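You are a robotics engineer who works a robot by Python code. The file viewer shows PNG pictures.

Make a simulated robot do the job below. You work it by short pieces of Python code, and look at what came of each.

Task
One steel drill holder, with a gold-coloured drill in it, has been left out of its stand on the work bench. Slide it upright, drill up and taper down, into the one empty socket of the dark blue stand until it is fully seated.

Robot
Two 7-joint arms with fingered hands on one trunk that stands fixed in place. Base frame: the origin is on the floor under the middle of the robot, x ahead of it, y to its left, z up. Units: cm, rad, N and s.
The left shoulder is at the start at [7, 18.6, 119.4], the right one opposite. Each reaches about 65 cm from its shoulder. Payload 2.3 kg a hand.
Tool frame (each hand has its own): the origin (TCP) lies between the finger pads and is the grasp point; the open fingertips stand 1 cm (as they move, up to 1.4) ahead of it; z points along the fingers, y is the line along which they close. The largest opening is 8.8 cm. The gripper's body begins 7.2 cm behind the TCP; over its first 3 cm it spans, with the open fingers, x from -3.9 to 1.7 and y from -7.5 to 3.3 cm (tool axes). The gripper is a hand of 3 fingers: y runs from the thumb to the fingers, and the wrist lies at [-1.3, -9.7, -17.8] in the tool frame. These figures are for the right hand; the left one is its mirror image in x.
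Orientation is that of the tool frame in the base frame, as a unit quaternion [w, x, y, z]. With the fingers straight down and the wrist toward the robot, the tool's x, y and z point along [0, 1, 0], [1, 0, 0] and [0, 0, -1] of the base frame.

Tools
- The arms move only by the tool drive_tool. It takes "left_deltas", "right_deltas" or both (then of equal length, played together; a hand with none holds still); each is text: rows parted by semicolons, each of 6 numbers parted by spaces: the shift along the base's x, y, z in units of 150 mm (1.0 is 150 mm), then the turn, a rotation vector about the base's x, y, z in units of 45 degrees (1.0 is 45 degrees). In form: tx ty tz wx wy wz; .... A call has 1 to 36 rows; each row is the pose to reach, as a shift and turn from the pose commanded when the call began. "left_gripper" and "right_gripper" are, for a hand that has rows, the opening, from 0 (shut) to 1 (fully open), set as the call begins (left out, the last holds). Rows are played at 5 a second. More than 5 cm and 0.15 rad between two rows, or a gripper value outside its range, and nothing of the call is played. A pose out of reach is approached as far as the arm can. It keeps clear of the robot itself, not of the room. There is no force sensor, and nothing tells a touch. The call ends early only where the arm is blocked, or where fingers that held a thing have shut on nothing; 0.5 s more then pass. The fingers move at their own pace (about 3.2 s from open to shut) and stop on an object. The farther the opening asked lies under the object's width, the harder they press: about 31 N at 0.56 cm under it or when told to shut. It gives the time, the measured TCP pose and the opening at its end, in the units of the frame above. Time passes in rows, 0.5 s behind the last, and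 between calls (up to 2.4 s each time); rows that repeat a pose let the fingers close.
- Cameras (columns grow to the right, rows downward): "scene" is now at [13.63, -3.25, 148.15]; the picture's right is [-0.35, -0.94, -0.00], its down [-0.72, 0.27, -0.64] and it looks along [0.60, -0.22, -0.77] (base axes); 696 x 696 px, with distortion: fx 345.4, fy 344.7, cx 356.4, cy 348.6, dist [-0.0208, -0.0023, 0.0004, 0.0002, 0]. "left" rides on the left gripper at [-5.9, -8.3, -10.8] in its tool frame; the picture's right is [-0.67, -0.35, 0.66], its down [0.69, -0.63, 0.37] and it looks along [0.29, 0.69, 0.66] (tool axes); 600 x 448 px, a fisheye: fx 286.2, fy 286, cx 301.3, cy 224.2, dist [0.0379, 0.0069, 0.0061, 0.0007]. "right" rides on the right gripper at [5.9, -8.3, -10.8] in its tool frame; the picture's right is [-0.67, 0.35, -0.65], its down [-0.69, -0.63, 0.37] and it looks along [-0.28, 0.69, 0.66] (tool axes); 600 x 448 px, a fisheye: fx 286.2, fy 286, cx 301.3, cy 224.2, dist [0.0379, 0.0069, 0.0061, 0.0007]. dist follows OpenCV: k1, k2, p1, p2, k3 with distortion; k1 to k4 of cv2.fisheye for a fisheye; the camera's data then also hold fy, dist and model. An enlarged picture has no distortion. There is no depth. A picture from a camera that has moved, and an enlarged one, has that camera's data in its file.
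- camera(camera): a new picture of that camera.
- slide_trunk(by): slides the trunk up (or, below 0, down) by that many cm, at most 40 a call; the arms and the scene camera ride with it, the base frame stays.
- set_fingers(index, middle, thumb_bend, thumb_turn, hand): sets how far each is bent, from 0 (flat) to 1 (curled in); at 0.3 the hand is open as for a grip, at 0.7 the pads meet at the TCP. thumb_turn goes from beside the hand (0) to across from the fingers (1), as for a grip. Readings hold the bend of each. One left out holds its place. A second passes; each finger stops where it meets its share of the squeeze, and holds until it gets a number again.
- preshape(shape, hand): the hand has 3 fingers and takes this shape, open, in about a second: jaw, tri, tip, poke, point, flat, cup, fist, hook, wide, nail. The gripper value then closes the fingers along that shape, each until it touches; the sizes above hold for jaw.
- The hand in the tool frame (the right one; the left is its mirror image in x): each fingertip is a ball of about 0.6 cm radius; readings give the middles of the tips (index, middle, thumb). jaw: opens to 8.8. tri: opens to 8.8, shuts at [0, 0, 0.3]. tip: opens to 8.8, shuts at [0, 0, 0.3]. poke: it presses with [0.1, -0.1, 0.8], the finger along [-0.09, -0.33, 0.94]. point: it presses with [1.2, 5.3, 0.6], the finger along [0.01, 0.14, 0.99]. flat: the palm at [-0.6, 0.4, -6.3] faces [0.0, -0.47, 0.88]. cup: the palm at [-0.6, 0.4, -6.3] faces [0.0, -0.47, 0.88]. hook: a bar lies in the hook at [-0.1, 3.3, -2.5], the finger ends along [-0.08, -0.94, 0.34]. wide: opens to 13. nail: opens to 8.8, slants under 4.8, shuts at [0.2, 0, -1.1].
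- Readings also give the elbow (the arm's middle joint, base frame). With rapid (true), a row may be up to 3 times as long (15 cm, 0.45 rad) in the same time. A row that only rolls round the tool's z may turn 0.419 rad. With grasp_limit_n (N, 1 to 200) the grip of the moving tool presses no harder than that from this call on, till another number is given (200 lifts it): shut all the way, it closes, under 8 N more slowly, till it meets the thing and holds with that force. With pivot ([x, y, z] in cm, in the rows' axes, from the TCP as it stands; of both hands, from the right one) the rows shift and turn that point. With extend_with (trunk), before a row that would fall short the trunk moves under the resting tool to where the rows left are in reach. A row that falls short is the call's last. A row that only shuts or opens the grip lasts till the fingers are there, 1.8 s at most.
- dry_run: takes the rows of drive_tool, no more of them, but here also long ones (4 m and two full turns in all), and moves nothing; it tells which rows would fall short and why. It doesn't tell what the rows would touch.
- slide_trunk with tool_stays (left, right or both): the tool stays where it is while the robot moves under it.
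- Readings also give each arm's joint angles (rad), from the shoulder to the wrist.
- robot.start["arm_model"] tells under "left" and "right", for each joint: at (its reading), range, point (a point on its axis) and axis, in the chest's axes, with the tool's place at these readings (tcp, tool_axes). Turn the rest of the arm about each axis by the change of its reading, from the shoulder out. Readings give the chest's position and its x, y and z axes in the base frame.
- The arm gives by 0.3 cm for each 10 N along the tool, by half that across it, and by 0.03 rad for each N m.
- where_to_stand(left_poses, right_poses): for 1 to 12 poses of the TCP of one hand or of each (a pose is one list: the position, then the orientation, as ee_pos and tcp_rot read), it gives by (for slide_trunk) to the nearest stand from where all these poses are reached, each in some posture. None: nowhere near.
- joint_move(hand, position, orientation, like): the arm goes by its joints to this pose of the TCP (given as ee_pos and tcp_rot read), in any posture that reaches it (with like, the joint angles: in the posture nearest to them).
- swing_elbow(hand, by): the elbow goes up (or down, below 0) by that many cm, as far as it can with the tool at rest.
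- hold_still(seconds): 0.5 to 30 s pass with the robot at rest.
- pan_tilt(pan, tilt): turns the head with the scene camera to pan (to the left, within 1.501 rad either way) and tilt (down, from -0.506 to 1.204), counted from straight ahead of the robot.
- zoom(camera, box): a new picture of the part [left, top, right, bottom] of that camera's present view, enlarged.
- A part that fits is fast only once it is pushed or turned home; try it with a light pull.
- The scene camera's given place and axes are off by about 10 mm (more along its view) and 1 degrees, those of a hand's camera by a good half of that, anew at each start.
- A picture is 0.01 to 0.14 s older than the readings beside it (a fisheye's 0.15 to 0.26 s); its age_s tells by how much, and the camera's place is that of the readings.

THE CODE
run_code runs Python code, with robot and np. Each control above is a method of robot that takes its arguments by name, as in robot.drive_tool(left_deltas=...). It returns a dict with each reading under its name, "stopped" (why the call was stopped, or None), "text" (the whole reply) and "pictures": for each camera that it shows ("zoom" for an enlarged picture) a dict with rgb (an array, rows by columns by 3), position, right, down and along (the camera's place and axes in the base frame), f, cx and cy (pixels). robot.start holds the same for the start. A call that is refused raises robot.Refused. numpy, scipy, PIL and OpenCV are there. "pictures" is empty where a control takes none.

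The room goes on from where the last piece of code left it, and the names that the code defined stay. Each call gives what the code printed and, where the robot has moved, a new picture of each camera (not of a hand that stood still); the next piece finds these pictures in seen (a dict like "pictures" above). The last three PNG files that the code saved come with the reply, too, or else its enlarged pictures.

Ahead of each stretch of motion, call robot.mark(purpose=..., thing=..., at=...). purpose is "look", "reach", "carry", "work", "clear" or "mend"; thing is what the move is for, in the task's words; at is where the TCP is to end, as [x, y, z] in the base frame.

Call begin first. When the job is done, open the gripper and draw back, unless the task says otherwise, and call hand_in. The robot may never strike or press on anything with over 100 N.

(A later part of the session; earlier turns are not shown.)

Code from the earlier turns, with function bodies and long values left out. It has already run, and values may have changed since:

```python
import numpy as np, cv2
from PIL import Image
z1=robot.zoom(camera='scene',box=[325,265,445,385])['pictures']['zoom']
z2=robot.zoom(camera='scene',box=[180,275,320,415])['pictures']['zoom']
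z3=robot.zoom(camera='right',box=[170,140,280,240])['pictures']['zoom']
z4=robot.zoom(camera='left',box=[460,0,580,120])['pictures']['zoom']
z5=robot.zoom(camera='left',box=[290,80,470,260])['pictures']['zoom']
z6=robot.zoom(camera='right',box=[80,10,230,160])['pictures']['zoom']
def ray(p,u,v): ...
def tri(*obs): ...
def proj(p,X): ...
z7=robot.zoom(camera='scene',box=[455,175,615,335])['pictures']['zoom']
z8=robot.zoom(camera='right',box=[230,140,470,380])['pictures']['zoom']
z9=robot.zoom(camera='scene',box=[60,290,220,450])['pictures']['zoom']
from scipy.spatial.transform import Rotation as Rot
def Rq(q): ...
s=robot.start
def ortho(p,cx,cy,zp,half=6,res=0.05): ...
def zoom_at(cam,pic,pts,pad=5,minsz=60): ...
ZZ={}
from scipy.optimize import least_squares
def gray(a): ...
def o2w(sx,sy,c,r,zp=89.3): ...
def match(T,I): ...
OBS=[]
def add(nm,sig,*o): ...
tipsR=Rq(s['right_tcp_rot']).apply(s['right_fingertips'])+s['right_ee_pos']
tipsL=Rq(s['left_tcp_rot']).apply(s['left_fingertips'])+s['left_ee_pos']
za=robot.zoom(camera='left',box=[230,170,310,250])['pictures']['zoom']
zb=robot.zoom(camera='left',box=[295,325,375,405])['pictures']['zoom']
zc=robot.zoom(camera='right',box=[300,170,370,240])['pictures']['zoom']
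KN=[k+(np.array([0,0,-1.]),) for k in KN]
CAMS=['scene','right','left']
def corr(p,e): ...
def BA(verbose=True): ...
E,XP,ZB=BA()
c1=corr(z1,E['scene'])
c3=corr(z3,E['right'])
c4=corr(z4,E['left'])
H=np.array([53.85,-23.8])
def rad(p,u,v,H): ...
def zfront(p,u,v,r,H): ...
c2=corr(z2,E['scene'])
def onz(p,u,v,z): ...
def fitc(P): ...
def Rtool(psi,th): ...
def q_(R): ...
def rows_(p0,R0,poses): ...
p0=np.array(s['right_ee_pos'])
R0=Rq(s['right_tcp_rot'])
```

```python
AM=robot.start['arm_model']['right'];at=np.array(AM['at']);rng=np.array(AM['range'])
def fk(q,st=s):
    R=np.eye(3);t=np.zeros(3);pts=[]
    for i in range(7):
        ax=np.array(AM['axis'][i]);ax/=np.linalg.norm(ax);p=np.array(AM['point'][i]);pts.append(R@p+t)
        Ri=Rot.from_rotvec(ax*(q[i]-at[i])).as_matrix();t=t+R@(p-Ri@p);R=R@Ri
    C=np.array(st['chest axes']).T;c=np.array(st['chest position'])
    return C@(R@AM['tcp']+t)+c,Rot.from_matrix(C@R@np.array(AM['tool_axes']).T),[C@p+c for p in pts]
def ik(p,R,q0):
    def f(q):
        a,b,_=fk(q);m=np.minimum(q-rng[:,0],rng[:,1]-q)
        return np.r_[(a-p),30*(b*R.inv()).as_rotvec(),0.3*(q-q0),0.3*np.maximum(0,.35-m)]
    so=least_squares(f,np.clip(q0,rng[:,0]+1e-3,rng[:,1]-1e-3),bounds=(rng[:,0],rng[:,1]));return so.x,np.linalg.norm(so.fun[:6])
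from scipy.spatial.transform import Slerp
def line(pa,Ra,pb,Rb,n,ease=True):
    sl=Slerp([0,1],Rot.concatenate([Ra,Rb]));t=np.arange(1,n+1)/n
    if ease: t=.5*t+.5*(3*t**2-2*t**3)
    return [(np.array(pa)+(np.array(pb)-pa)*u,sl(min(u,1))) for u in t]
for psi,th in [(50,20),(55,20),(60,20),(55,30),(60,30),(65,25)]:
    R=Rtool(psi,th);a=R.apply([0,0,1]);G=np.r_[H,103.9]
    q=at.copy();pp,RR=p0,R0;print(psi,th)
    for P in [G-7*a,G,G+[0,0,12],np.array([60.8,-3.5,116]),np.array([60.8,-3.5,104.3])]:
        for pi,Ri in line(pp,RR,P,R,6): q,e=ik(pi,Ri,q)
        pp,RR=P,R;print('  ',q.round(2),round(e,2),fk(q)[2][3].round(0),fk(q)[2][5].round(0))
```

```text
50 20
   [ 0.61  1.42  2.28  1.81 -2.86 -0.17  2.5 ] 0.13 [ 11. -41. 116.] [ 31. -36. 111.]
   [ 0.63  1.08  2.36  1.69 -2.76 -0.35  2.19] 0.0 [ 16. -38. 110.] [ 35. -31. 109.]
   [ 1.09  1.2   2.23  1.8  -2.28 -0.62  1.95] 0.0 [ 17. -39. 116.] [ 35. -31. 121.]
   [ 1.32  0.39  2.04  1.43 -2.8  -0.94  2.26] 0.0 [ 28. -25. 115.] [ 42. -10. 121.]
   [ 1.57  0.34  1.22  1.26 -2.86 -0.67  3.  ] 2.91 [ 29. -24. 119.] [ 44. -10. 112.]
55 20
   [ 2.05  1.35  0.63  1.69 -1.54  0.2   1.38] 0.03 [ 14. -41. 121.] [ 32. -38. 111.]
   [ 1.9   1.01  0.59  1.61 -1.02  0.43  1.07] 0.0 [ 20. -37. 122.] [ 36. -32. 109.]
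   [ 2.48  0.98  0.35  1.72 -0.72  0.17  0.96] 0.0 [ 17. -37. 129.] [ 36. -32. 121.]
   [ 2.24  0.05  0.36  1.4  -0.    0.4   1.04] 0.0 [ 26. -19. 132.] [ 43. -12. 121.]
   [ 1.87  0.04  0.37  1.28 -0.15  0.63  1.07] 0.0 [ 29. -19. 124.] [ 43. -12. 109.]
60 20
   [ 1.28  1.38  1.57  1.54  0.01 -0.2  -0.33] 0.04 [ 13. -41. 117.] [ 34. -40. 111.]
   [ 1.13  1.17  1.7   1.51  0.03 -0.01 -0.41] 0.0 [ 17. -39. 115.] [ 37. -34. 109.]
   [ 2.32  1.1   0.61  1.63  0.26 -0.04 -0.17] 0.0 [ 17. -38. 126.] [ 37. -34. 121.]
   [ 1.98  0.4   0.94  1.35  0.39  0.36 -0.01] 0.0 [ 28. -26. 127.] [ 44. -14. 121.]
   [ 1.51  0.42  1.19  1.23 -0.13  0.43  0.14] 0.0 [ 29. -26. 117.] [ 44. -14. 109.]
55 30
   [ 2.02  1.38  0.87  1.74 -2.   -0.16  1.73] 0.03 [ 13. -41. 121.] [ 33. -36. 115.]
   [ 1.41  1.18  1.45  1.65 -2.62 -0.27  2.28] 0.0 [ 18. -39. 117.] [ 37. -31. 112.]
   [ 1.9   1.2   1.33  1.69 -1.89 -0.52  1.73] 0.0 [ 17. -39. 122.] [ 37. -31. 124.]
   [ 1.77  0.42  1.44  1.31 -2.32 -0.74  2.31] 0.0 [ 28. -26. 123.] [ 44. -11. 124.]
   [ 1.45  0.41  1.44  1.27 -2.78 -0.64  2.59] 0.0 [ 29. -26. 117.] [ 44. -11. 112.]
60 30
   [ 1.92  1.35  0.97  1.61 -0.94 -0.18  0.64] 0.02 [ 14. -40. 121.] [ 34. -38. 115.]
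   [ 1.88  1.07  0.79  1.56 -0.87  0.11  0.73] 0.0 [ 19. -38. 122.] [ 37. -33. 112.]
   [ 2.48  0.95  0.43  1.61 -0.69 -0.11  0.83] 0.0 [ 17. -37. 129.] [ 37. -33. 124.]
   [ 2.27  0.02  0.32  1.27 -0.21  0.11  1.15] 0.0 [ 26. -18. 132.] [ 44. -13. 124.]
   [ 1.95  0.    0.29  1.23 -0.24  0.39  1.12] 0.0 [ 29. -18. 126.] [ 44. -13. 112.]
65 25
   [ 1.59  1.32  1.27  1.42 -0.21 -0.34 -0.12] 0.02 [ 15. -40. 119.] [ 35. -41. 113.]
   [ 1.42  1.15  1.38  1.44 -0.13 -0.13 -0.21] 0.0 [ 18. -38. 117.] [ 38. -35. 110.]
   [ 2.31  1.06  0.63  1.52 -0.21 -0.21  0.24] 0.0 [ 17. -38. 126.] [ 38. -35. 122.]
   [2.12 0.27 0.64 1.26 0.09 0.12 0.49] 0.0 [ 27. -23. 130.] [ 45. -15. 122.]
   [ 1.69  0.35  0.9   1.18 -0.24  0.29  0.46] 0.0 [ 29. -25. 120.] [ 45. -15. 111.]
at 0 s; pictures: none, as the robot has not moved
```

```python
def jac(q):
    p,R,_=fk(q);J=np.zeros((6,7))
    for i in range(7):
        d=q.copy();d[i]+=1e-4;a,b,_=fk(d);J[:3,i]=(a-p)/1e-4/30;J[3:,i]=(b*R.inv()).as_rotvec()/1e-4
    return p,R,J
def ik2(P,Rt,q):
    q=q.copy()
    for it in range(4):
        p,R,J=jac(q);e=np.r_[(P-p)/30,(Rt*R.inv()).as_rotvec()]
        if np.linalg.norm(e)<2e-3:break
        q=np.clip(q+J.T@np.linalg.solve(J@J.T+1e-4*np.eye(6),e),rng[:,0],rng[:,1])
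    return q,np.linalg.norm(e)*30
for psi in (45,55,65,75,82):
  for th in (15,25,35):
    R=Rtool(psi,th);a=R.apply([0,0,1]);G=np.r_[H,103.9]
    q=at.copy();pp,RR=p0,R0;Q=[];em=0
    for P in [G-7*a,G,G+[0,0,12],np.array([60.8,-3.5,116]),np.array([60.8,-3.5,104.3])]:
        for pi,Ri in line(pp,RR,P,R,6): q,e=ik2(pi,Ri,q)
        pp,RR=P,R;Q.append(q);em=max(em,e)
    Q=np.array(Q);sv=[np.linalg.svd(jac(q)[2])[1][-1] for q in Q]
    print(psi,th,'err',round(em,2),'travel',np.abs(np.diff(Q,axis=0)).sum().round(1),'sv',np.round(sv,2),'q5',Q[:,4].round(1),'q6',Q[:,5].round(2),'q4',Q[:,3].min().round(2))
```

```text
45 15 err 22.51 travel 8.7 sv [0.22 0.27 0.19 0.31 0.3 ] q5 [-2.7 -2.7 -2.9 -2.8 -2.9] q6 [-0.34 -0.58 -0.47 -0.89 -0.87] q4 1.38
45 25 err 7.35 travel 7.6 sv [0.12 0.19 0.21 0.29 0.29] q5 [-2.9 -2.9 -2.4 -2.7 -2.9] q6 [-0.4  -0.53 -0.71 -1.02 -0.87] q4 1.32
45 35 err 0.46 travel 7.6 sv [0.16 0.22 0.17 0.19 0.23] q5 [-2.6 -2.9 -2.2 -2.1 -2.5] q6 [-0.51 -0.55 -0.53 -0.73 -0.74] q4 1.26
55 15 err 0.05 travel 6.8 sv [0.06 0.11 0.12 0.27 0.26] q5 [ 0.7  0.6  1.1  0.3 -0. ] q6 [-0.09  0.12  0.39  0.78  0.5 ] q4 1.27
55 25 err 0.28 travel 6.1 sv [0.05 0.15 0.17 0.27 0.26] q5 [-1.2 -0.9 -0.7 -0.  -0.1] q6 [0.11 0.42 0.12 0.28 0.55] q4 1.29
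55 35 err 0.04 travel 9.3 sv [0.08 0.14 0.11 0.15 0.2 ] q5 [-2.  -2.6 -1.7 -2.  -2.6] q6 [-0.22 -0.3  -0.39 -0.56 -0.55] q4 1.25
65 15 err 0.03 travel 8.1 sv [0.19 0.14 0.17 0.17 0.21] q5 [ 0.5  0.7  0.4  0.5 -0.1] q6 [-0.48 -0.29 -0.21  0.29  0.21] q4 1.14
65 25 err 0.05 travel 7.2 sv [0.14 0.15 0.2  0.23 0.21] q5 [-0.1  0.  -0.   0.2 -0.1] q6 [-0.33 -0.13 -0.21  0.12  0.27] q4 1.18
65 35 err 0.05 travel 5.4 sv [0.12 0.11 0.17 0.19 0.17] q5 [-0.7 -0.7 -0.6 -0.4 -0.4] q6 [-0.32 -0.08 -0.29 -0.07  0.23] q4 1.16
75 15 err 0.05 travel 6.3 sv [0.15 0.19 0.22 0.19 0.17] q5 [0.4 0.5 0.2 0.4 0.2] q6 [-0.89 -0.63 -0.54 -0.09 -0.15] q4 0.85
75 25 err 0.05 travel 5.9 sv [0.18 0.21 0.2  0.21 0.18] q5 [ 0.1  0.1 -0.1  0.  -0.1] q6 [-0.72 -0.47 -0.53 -0.15 -0.07] q4 0.97
75 35 err 0.05 travel 5.3 sv [0.18 0.18 0.18 0.17 0.15] q5 [-0.3 -0.3 -0.4 -0.3 -0.4] q6 [-0.63 -0.38 -0.56 -0.28 -0.07] q4 0.98
82 15 err 86.15 travel 24.9 sv [0.04 0.04 0.17 0.19 0.22] q5 [ 0.4 -0.2 -2.9 -2.9 -2.9] q6 [-1.4  -2.01  0.87  0.33  0.23] q4 0.03
82 25 err 0.04 travel 5.2 sv [0.08 0.16 0.18 0.16 0.13] q5 [ 0.1  0.1 -0.1 -0.  -0. ] q6 [-1.09 -0.74 -0.77 -0.39 -0.35] q4 0.53
82 35 err 0.05 travel 4.8 sv [0.13 0.18 0.18 0.13 0.13] q5 [-0.2 -0.2 -0.3 -0.3 -0.3] q6 [-0.9  -0.62 -0.77 -0.49 -0.31] q4 0.77
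at 0 s; pictures: none, as the robot has not moved
```

```python
RG=Rtool(70,25);aG=RG.apply([0,0,1]);G=np.r_[53.83,-23.83,103.9]
path=line(p0,R0,G-7*aG,RG,13)
r=robot.dry_run(right_deltas=rows_(p0,R0,path+[(G,RG),(G+[0,0,12.5],RG),([60.8,-3.5,116.4],RG),([60.8,-3.5,104.3],RG)]))
print(r['text'])
def show(r):
    for k in ('stopped','clock','right_ee_pos','right_tcp_rot','right_width','right_bend','right_fingertips','right_joint angles','right_elbow','chest position'): print(k,r[k])
if 'every row is in reach' in r['text']:
    robot.mark(purpose='reach',thing='steel drill holder',at=[float(v) for v in G-7*aG])
    r1=robot.drive_tool(right_deltas=rows_(p0,R0,path),right_gripper=1.0)
    pc,Rc=path[-1]
    show(r1);print(pc,(Rq(r1['right_tcp_rot'])*Rc.inv()).as_rotvec())
```

```text
every row is in reach
right fingertips at the last pose, as now bent (base frame): [[65.4, -4.8, 104.6], [65.3, -5.3, 103.3], [56.0, -1.7, 104.2]]
stopped None
clock 3.7
right_ee_pos [51.44, -29.65, 106.75]
right_tcp_rot [-0.311, 0.69, 0.483, 0.44]
right_width 8.8
right_bend [0.3, 0.3, 0.3, 0.97]
right_fingertips [[0.52, 4.87, 0.22], [-0.86, 5.05, 0.3], [0.01, -5.01, 0.15]]
right_joint angles [1.646, 1.267, 1.192, 1.299, -0.082, -0.494, -0.251]
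right_elbow [15.92, -39.83, 119.2]
chest position [0.51, -0.18, 119.59]
[ 51.66017137 -29.79155518 106.85832783] [0.00496144 0.00260593 0.00236288]
at 4 s; pictures: scene, right
```

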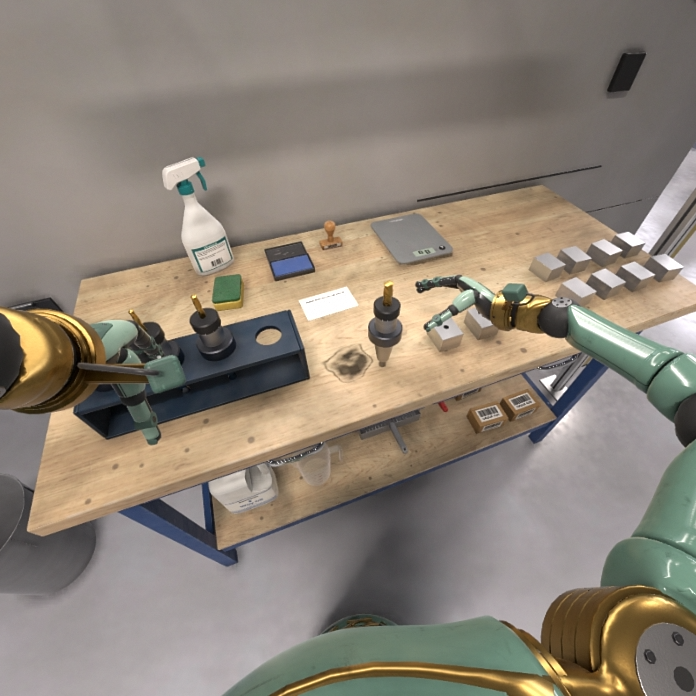

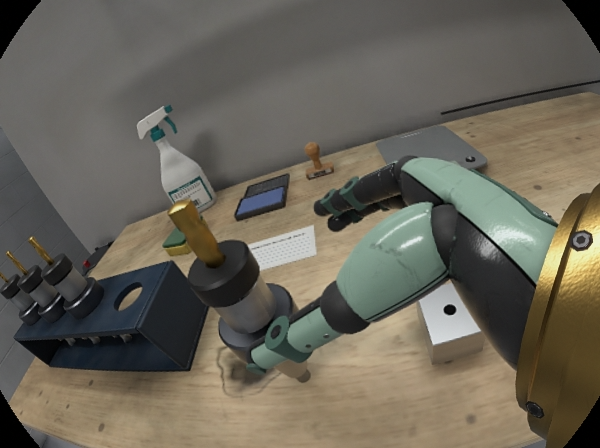

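```python
P1=dict(seen)
y1=robot.zoom(camera='scene',box=[355,260,475,380])['pictures']['zoom']
y2=robot.zoom(camera='right',box=[140,190,340,390])['pictures']['zoom']
y3=robot.zoom(camera='right',box=[90,250,220,380])['pictures']['zoom']
PROF=[(0.75,0),(1.25,2.3),(3.15,9.2),(3.15,11.3),(2.0,11.7),(2.3,15.1),(2.3,16.7),(.75,21.3)]
def circ(c,r,R=None,n=60):
    t=np.linspace(0,2*np.pi,n,endpoint=False);P=np.c_[r*np.cos(t),r*np.sin(t),0*t]
    return (P if R is None else R.apply(P))+c
def over(p,cam,pts,fn):
    im=p['rgb'].copy()
    for u,v in proj(corr(p,E[cam]),pts):
        if abs(u)<5000 and abs(v)<5000: cv2.circle(im,(int(round(u*16)),int(round(v*16))),20,(255,0,0),-1,cv2.LINE_AA,4)
    Image.fromarray(im).save(fn)
def tips(r): return Rq(r['right_tcp_rot']).apply(r['right_fingertips'])+r['right_ee_pos']
pts=np.vstack([circ([53.83,-23.83,90.35+h],r_) for r_,h in PROF]+[tips(r1),circ([60.85,-3.47,100.06],2.42),XP['cfr'][None],XP['cbr'][None]])
over(y1,'scene',pts,'a.png');over(y2,'right',pts,'b.png');over(y3,'right',pts,'c.png')
print({a:b for a,b in y1.items() if a!='rgb'});print({a:b for a,b in y2.items() if a!='rgb'})
```

```text
{'position': array([ 13.75,  -3.32, 148.16]), 'right': array([-3.486e-01, -9.373e-01, -4.000e-04]), 'down': array([-0.7228,  0.2692, -0.6365]), 'along': array([ 0.5966, -0.2216, -0.7713]), 'f': 1991.7, 'cx': 8.5, 'cy': 514.2, 'age_s': 0.038}
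{'position': array([ 41.16, -33.86, 116.82]), 'right': array([ 0.0275, -0.9431, -0.3315]), 'down': array([-0.5818,  0.2546, -0.7725]), 'along': array([ 0.8129,  0.2141, -0.5416]), 'f': 704.6, 'cx': 492.8, 'cy': 93.3, 'age_s': 0.218}
at 4 s; pictures: a.png, b.png, c.png
```

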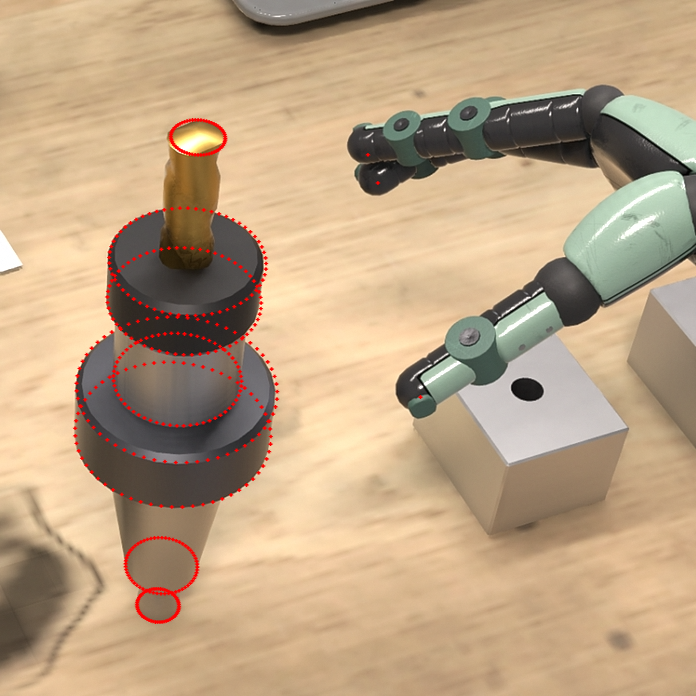

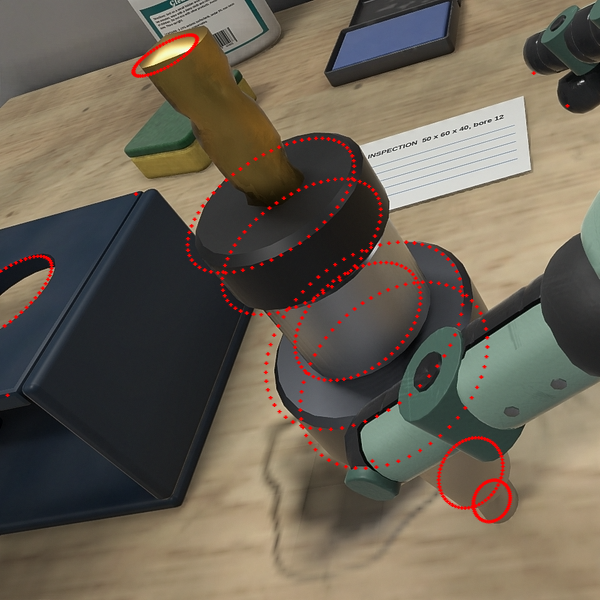

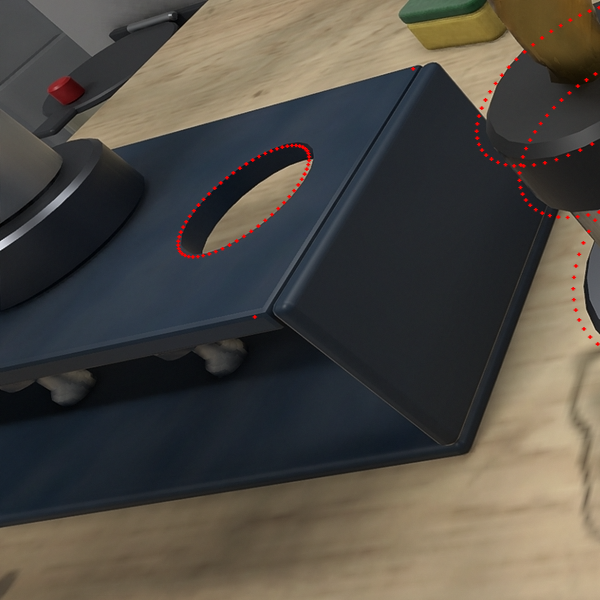

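```python
add('tip',.002,('right',y2,175,48),('scene',y1,195,136))
add('cfr',.002,('right',y3,268,314));add('cbr',.002,('right',y3,419,66));add('sock',.003,('right',y3,249,198))
add('nut',.002,('scene',z1,359,228),('right',z3,393,252),('left',z4,229,373))
add('bstud',.002,('scene',z1,332,575),('right',z3,137,494),('left',z4,218,559),('right',y2,499,502))
T1=tips(r1)
KN+=[('scene',y1,367,144,T1[0],.15,aG),('scene',y1,376,177,T1[1],.15,aG),('scene',y1,416,390,T1[2],.15,aG)]
E,XP,ZB=BA()
Hn=(XP['tip'][:2]+XP['nut'][:2]+XP['bstud'][:2])/3
pts=np.vstack([circ([*Hn,ZB+h],r_) for r_,h in PROF]+[tips(r1)])
over(y1,'scene',pts,'a.png');over(y2,'right',pts,'b.png')
R1=Rq(r1['right_tcp_rot'])
print(Hn,'neck in tool',R1.inv().apply(np.r_[Hn,ZB+13.55]-r1['right_ee_pos']))
```

```text
cost 16.873982612518056 216 bench 90.0 0.17 off -0.04
scene [ 0.304 -0.542  1.714  0.004 -0.004  0.004]
right [-0.138  0.244 -0.029  0.001 -0.003  0.004]
left [ 0.217 -0.252  0.16  -0.002  0.001 -0.001]
b1 [ 58.03 -13.18  90.  ] [0.16 0.08 0.17]
b2 [ 55.09 -16.34  90.  ] [0.15 0.08 0.17]
b3 [ 58.5  -18.04  90.  ] [0.17 0.08 0.17]
b4 [53.27 11.63 89.99] [0.15 0.15 0.17]
b5 [46.65  4.55 89.99] [0.13 0.11 0.17]
b6 [ 87.4  -11.15  89.99] [0.3  0.13 0.17]
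bstud [ 53.87 -23.99  90.  ] [0.16 0.09 0.17]
cbr [66.36 -8.12 99.7 ] [0.17 0.09 0.12]
cfr [55.53 -8.07 99.69] [0.13 0.08 0.12]
ntip [ 61.     5.51 112.15] [0.29 0.2  0.21]
nut [ 53.95 -24.01 106.86] [0.18 0.09 0.16]
p1 [ 77.19 -15.59  90.19] [0.27 0.1  0.21]
p2 [ 78.89 -12.67  90.22] [0.28 0.11 0.21]
sock [60.88 -3.54 99.8 ] [0.17 0.1  0.15]
tip [ 53.99 -23.96 111.42] [0.12 0.06 0.08]
[ 53.9342211  -23.98799296] neck in tool [-0.31964712  0.43517962  6.94641638]
at 4 s; pictures: a.png, b.png
```

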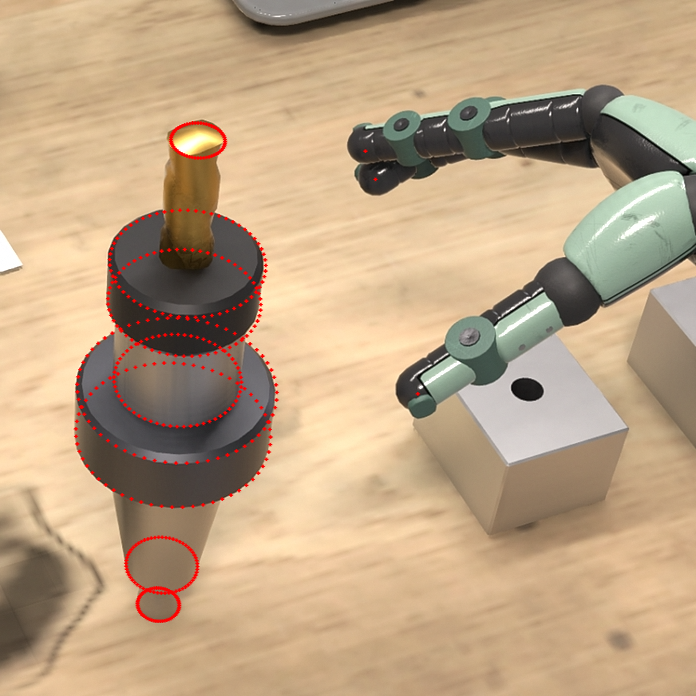

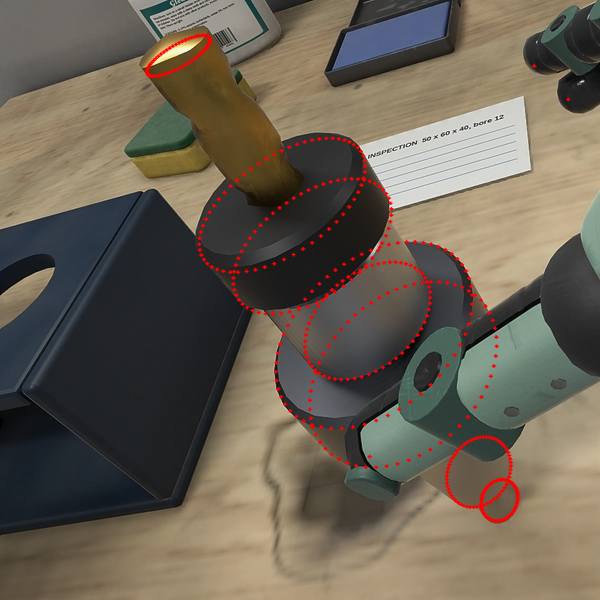

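```python
G=np.r_[Hn,103.65]
pm=np.array(r1['right_ee_pos'])
robot.mark(purpose='reach',thing='steel drill holder',at=[float(v) for v in G])
r2=robot.drive_tool(right_deltas=rows_(pm,RG,line(pm,RG,G,RG,6)),right_gripper=0.75)
show(r2)
x1=robot.zoom(camera='scene',box=[335,260,455,380])['pictures']['zoom']
x2=robot.zoom(camera='right',box=[180,130,420,370])['pictures']['zoom']
x3=robot.zoom(camera='left',box=[470,0,570,100])['pictures']['zoom']
print(tips(r2), RG.inv().apply(tips(r2)-G))
```

```text
stopped None
clock 5.3
right_ee_pos [54.01, -24.09, 103.77]
right_tcp_rot [-0.311, 0.69, 0.484, 0.439]
right_width 6.54
right_bend [0.4, 0.41, 0.4, 0.99]
right_fingertips [[0.51, 3.91, 0.33], [-0.95, 3.81, 0.32], [-0.08, -3.99, 0.28]]
right_joint angles [1.482, 1.121, 1.292, 1.337, 0.044, -0.298, -0.382]
right_elbow [18.84, -37.89, 117.76]
chest position [0.59, -0.22, 119.52]
[[ 57.86495788 -24.92789612 104.07713162]
 [ 57.55481747 -25.47926293 102.75746971]
 [ 50.32842274 -22.53412015 103.5964293 ]] [[ 0.58201204  4.01515016  0.23744933]
 [-0.87780175  3.91229206  0.22945466]
 [ 0.00763043 -3.8855959   0.14312259]]
at 5 s; pictures: scene, right, 052_zoom.png, 053_zoom.png, 054_zoom.png
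```

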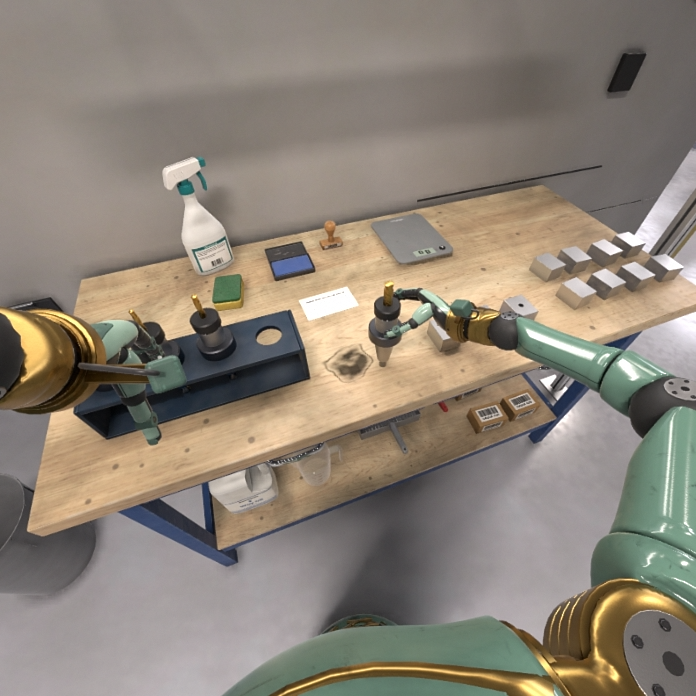

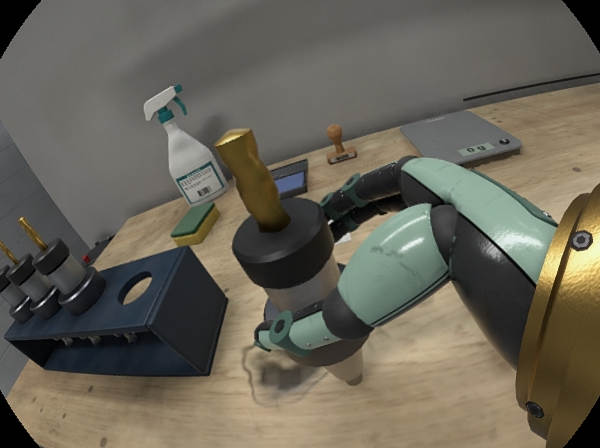

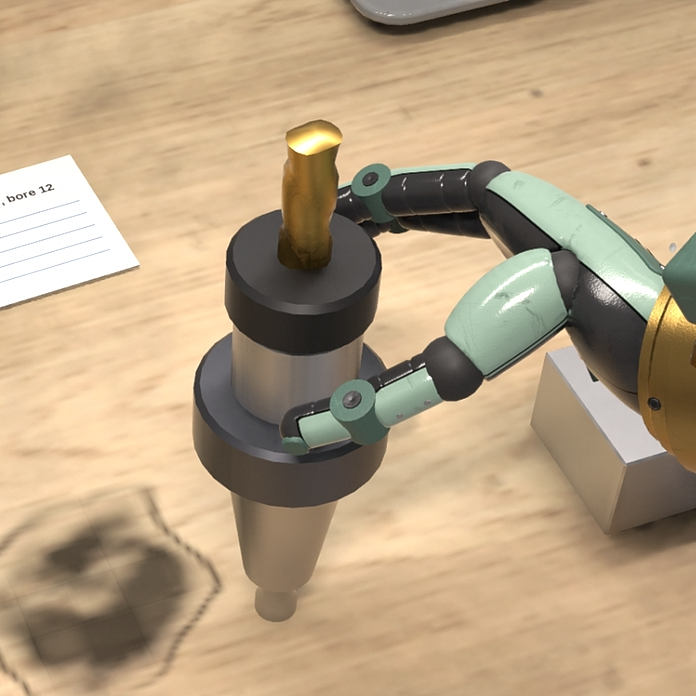

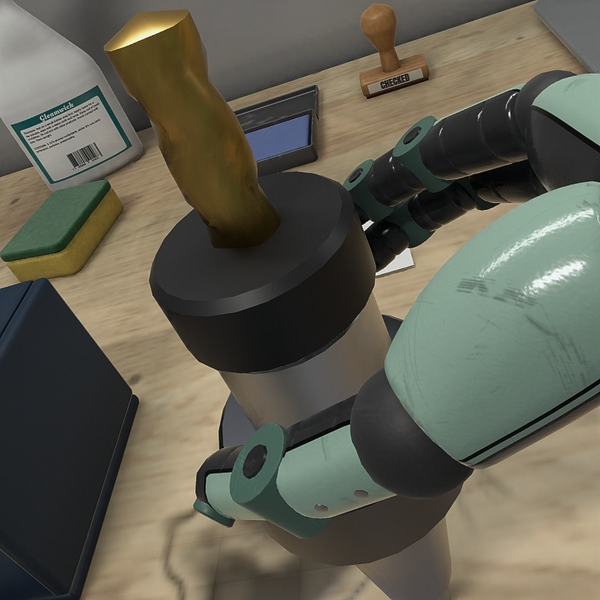

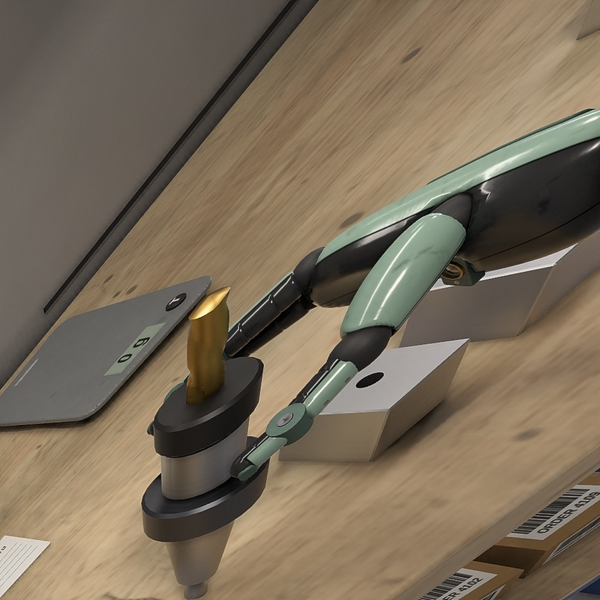

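```python
robot.mark(purpose='reach',thing='steel drill holder',at=[float(v) for v in G])
r3=robot.drive_tool(right_deltas='0 0 0 0 0 0',right_gripper=0.0)
show(r3)
x1=robot.zoom(camera='scene',box=[335,260,455,380])['pictures']['zoom']
x2=robot.zoom(camera='right',box=[160,120,440,400])['pictures']['zoom']
x3=robot.zoom(camera='left',box=[470,10,575,115])['pictures']['zoom']
pts=np.vstack([circ([*Hn,ZB+h],r_) for r_,h in PROF]+[tips(r3)])
over(x1,'scene',pts,'a.png');over(x2,'right',pts,'b.png');over(x3,'left',pts,'c.png')
print(tips(r3))
```

```text
stopped None
clock 7.6
right_ee_pos [53.91, -24.23, 103.66]
right_tcp_rot [-0.311, 0.691, 0.483, 0.438]
right_width 2.78
right_bend [0.57, 0.57, 0.55, 1.0]
right_fingertips [[0.83, 1.98, 0.28], [-0.96, 2.14, 0.3], [0.1, -2.35, 0.28]]
right_joint angles [1.487, 1.119, 1.285, 1.335, 0.04, -0.298, -0.375]
right_elbow [18.86, -38.06, 117.83]
chest position [0.59, -0.27, 119.52]
[[ 55.98155922 -24.33519075 104.28070711]
 [ 55.8711408  -25.08009361 102.64882859]
 [ 51.80000926 -23.15357213 103.64807977]]
at 8 s; pictures: scene, right, a.png, b.png, c.png
```

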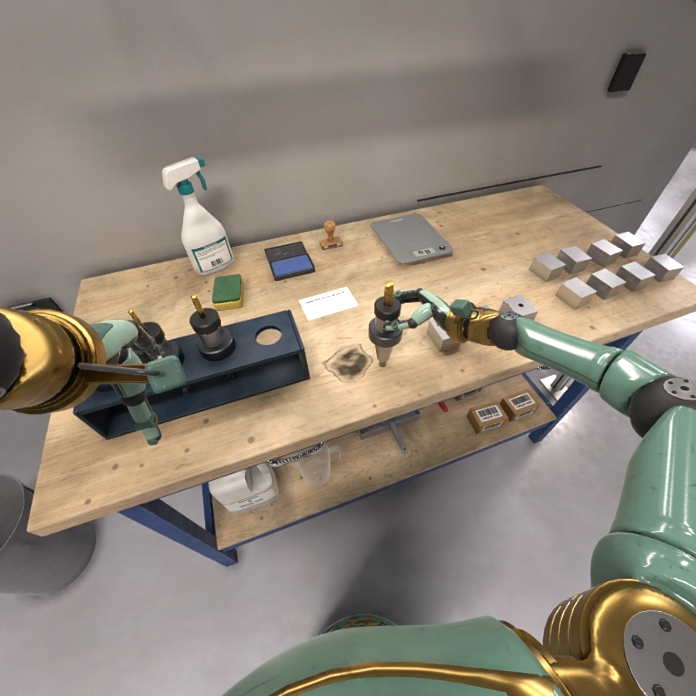

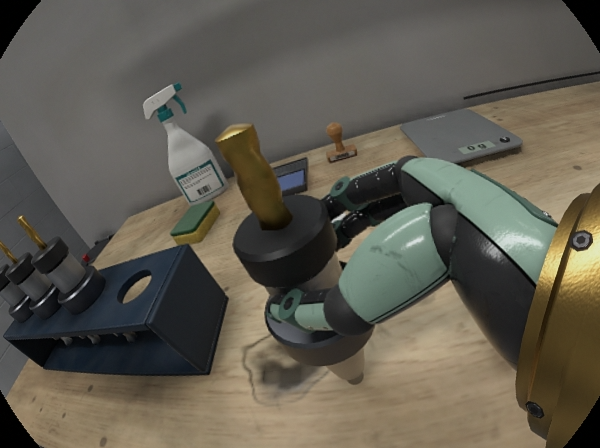

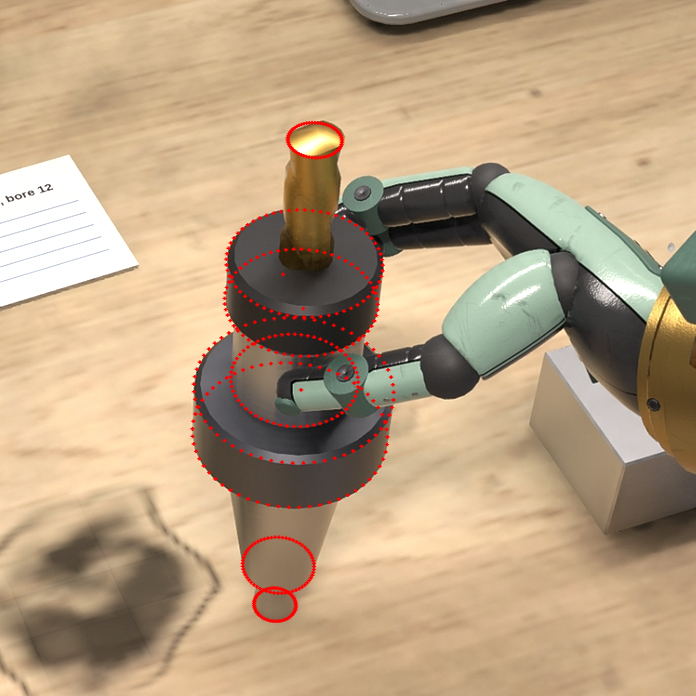

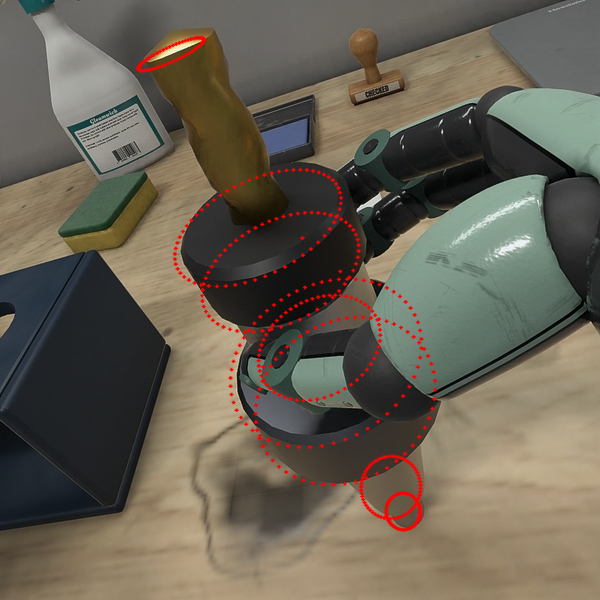

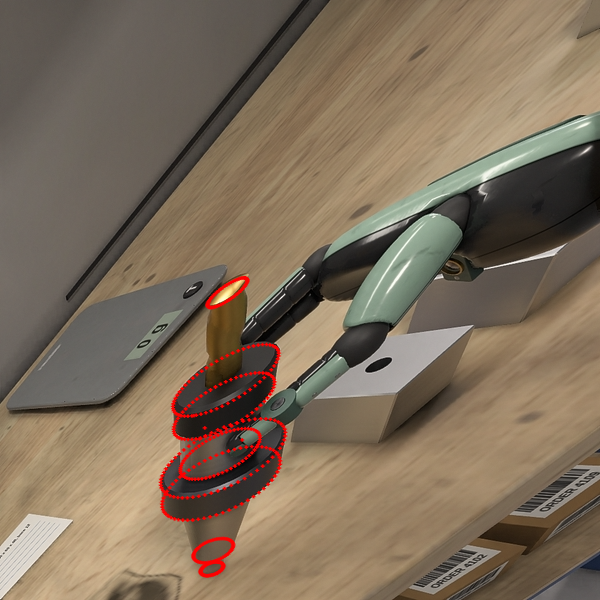

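```python
robot.mark(purpose='carry',thing='steel drill holder',at=[float(v) for v in G+[0,0,2.5]])
r4=robot.drive_tool(right_deltas=rows_(G,RG,[(G+[0,0,h],RG) for h in (.4,1.0,1.7,2.5)]))
show(r4)
w1=robot.zoom(camera='scene',box=[335,255,455,375])['pictures']['zoom']
w2=robot.zoom(camera='right',box=[160,120,440,400])['pictures']['zoom']
w3=robot.zoom(camera='left',box=[460,0,575,115])['pictures']['zoom']
R3=Rq(r3['right_tcp_rot'])
MOD=R3.inv().apply(np.vstack([circ([*Hn,ZB+h],r_) for r_,h in PROF])-r3['right_ee_pos'])
def held(r): return Rq(r['right_tcp_rot']).apply(MOD)+r['right_ee_pos']
pts=held(r4)
over(w1,'scene',pts,'a.png');over(w2,'right',pts,'b.png');over(w3,'left',pts,'c.png')
print((Rq(r4['right_tcp_rot'])*R3.inv()).as_rotvec())
```

```text
stopped None
clock 9.4
right_ee_pos [53.95, -24.16, 106.33]
right_tcp_rot [-0.309, 0.691, 0.485, 0.439]
right_width 2.55
right_bend [0.58, 0.57, 0.55, 1.0]
right_fingertips [[0.54, 1.9, 0.34], [-0.96, 2.14, 0.3], [0.11, -2.42, 0.32]]
right_joint angles [1.662, 1.148, 1.155, 1.405, -0.028, -0.281, -0.253]
right_elbow [18.57, -38.32, 119.37]
chest position [0.87, -0.35, 119.4]
[-0.00354957 -0.00455745  0.00038995]
at 9 s; pictures: scene, right, a.png, b.png, c.png
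```

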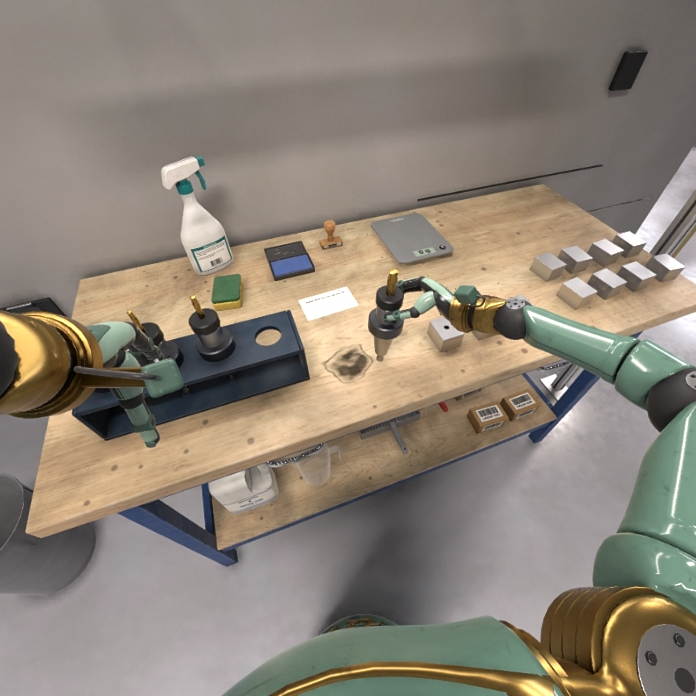

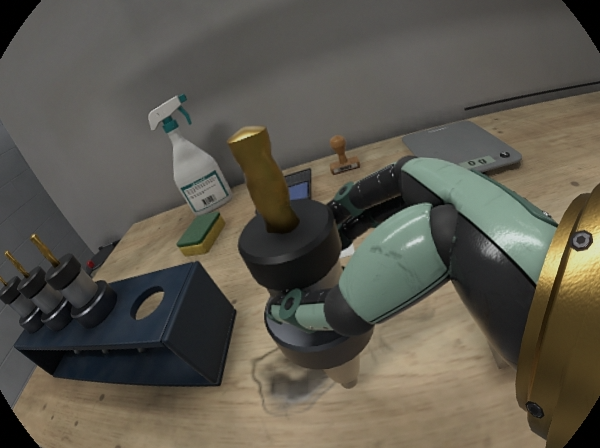

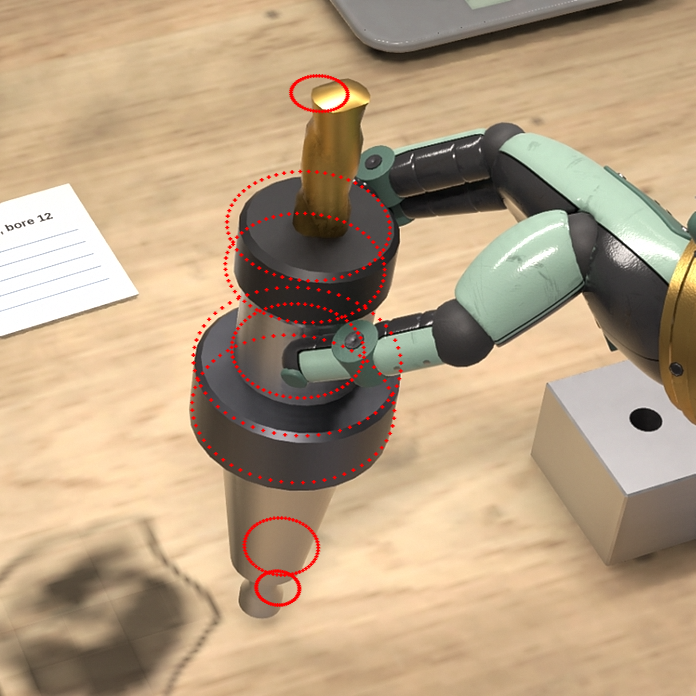

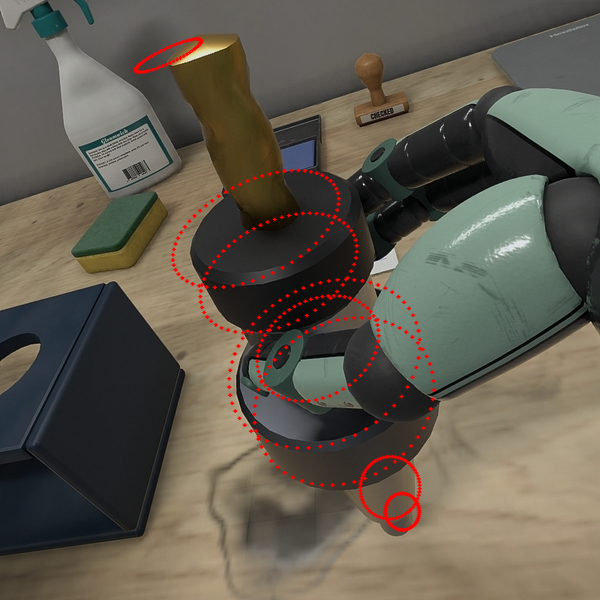

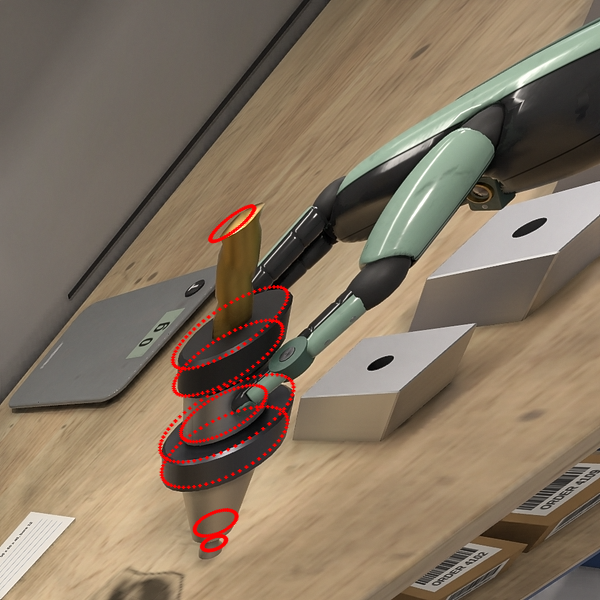

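```python
d1,d2,d3=corr(w1,E['scene']),corr(w2,E['right']),corr(w3,E['left'])
tip,e1=tri((d1,340,96),(d2,206,49),(d3,241,220))
stud,e2=tri((d1,259,601),(d2,395,518),(d3,210,551))
print(tip,e1,stud,e2)
ax=(tip-stud);print(np.linalg.norm(ax));ax/=np.linalg.norm(ax);print(ax,np.degrees(np.arccos(ax[2])))
def align(a,b):
    v=np.cross(a,b);n=np.linalg.norm(v);return Rot.from_rotvec(v/n*np.arctan2(n,np.dot(a,b)))
def model(stud,ax):
    Ra=align([0,0,1.],ax);return np.vstack([circ(stud+h*ax,r_,Ra) for r_,h in PROF])
pts=model(stud,ax)
over(w1,'scene',pts,'a.png');over(w2,'right',pts,'b.png');over(w3,'left',pts,'c.png')
```

```text
[ 54.07 -24.6  113.65] [0.06, 0.13, 0.08] [ 54.   -23.47  92.15] [0.16, 0.07, 0.11]
21.52978866593911
[ 0.00325131 -0.05248542  0.9986164 ] 3.0143478027748927
at 9 s; pictures: a.png, b.png, c.png
```

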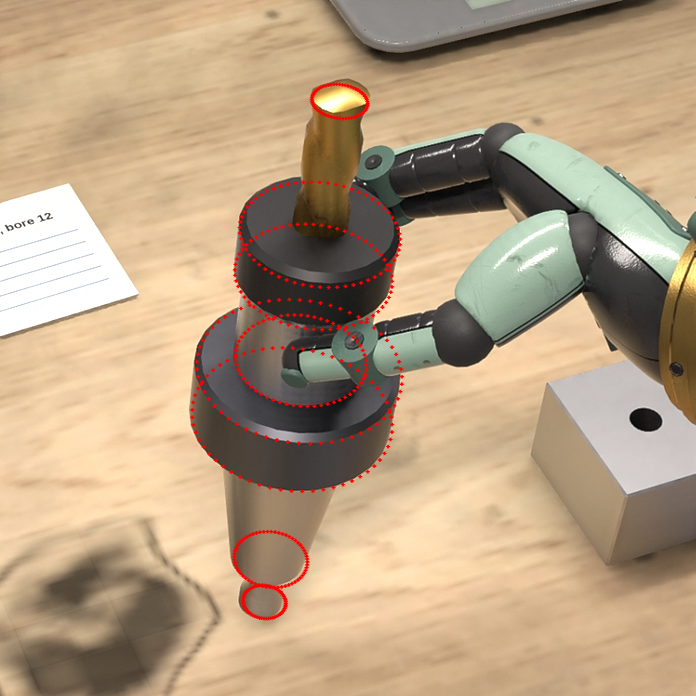

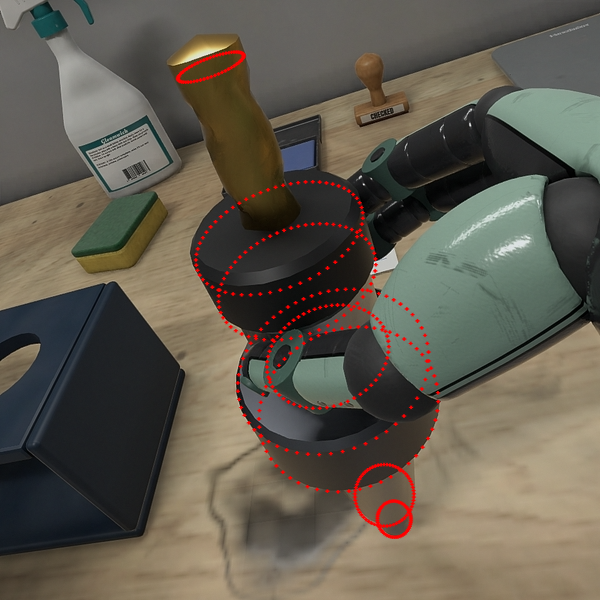

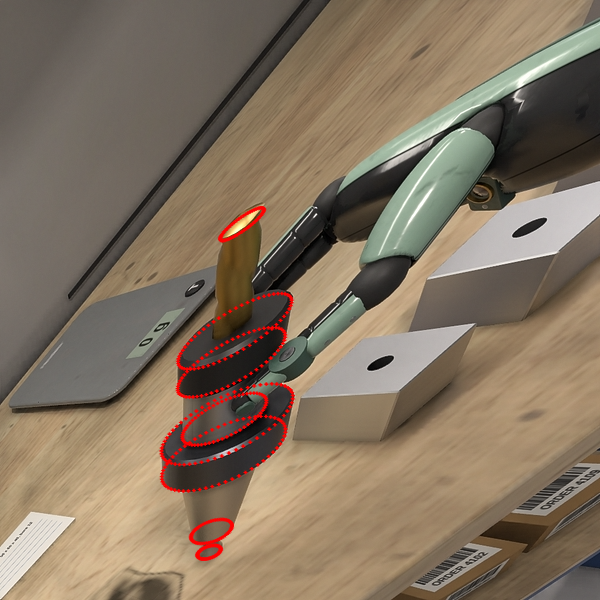

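```python
c2=corr(z2,E['scene'])
S,rs=fitc([onz(c2,u,v,99.75) for u,v in [(375,308),(507,288),(450,251),(432,347),(400,267),(490,262),(485,328),(390,335)]]);print(S,rs)
S=np.r_[S,99.75]
pm=np.array(r4['right_ee_pos']);Rm=Rq(r4['right_tcp_rot']);dR=align(ax,[0,0,1.]).as_rotvec()
B=np.array([stud,stud+[0,0,11.5],[56,-17,103.7],[S[0],S[1],102.2]])
tt=np.linspace(0,1,400)[:,None];C=(1-tt)**3*B[0]+3*(1-tt)**2*tt*B[1]+3*(1-tt)*tt**2*B[2]+tt**3*B[3]
L=np.r_[0,np.cumsum(np.linalg.norm(np.diff(C,axis=0),axis=1))];n=17
t=np.arange(1,n+1)/n;u=.25*t+.75*(3*t**2-2*t**3)
path=[]
for ui in u:
    c=np.array([np.interp(ui*L[-1],L,C[:,k]) for k in range(3)]);D=Rot.from_rotvec(dR*ui)
    path.append((c+D.apply(pm-stud),D*Rm));print(c.round(1),end=' ')
rw=rows_(pm,Rm,path);r=robot.dry_run(right_deltas=rw);print(r['text'])
if 'every row is in reach' in r['text'] and C[C[:,1]>-13,2].min()>101.8:
    robot.mark(purpose='carry',thing='steel drill holder',at=[float(v) for v in path[-1][0]])
    r5=robot.drive_tool(right_deltas=rw);show(r5);print(path[-1][0])
    v1=robot.zoom(camera='scene',box=[190,215,350,375])['pictures']['zoom']
    v2=robot.zoom(camera='right',box=[160,120,480,440])['pictures']['zoom']
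    v3=robot.zoom(camera='left',box=[270,0,450,180])['pictures']['zoom']
```

```text
[61.01 -3.52] 2.43
[ 54.  -23.5  92.8] [ 54.  -23.4  93.8] [ 54.1 -23.3  95.1] [ 54.1 -23.   96.7] [ 54.3 -22.4  98.5] [ 54.7 -21.3 100.2] [ 55.2 -19.7 101.5] [ 55.9 -17.7 102.3] [ 56.6 -15.6 102.7] [ 57.4 -13.5 102.9] [ 58.1 -11.5 102.9] [ 58.8  -9.6 102.8] [ 59.4  -7.8 102.6] [ 60.   -6.3 102.5] [ 60.4  -5.  102.4] [ 60.8  -4.1 102.3] [ 61.   -3.5 102.2] every row is in reach
right fingertips at the last pose, as now bent (base frame): [[63.0, -3.6, 116.6], [62.9, -4.3, 115.4], [58.7, -2.2, 116.2]]
stopped None
clock 13.0
right_ee_pos [60.95, -3.25, 116.37]
right_tcp_rot [-0.292, 0.697, 0.494, 0.43]
right_width 2.48
right_bend [0.57, 0.57, 0.55, 1.0]
right_fingertips [[0.54, 1.9, 0.34], [-0.96, 2.14, 0.3], [-0.01, -2.47, 0.32]]
right_joint angles [2.135, 0.304, 0.677, 1.244, 0.047, 0.024, 0.429]
right_elbow [26.85, -23.95, 129.9]
chest position [1.03, -0.03, 119.46]
[ 60.91383779  -3.46480998 116.39643289]
at 13 s; pictures: scene, right, 068_zoom.png, 069_zoom.png, 070_zoom.png
```

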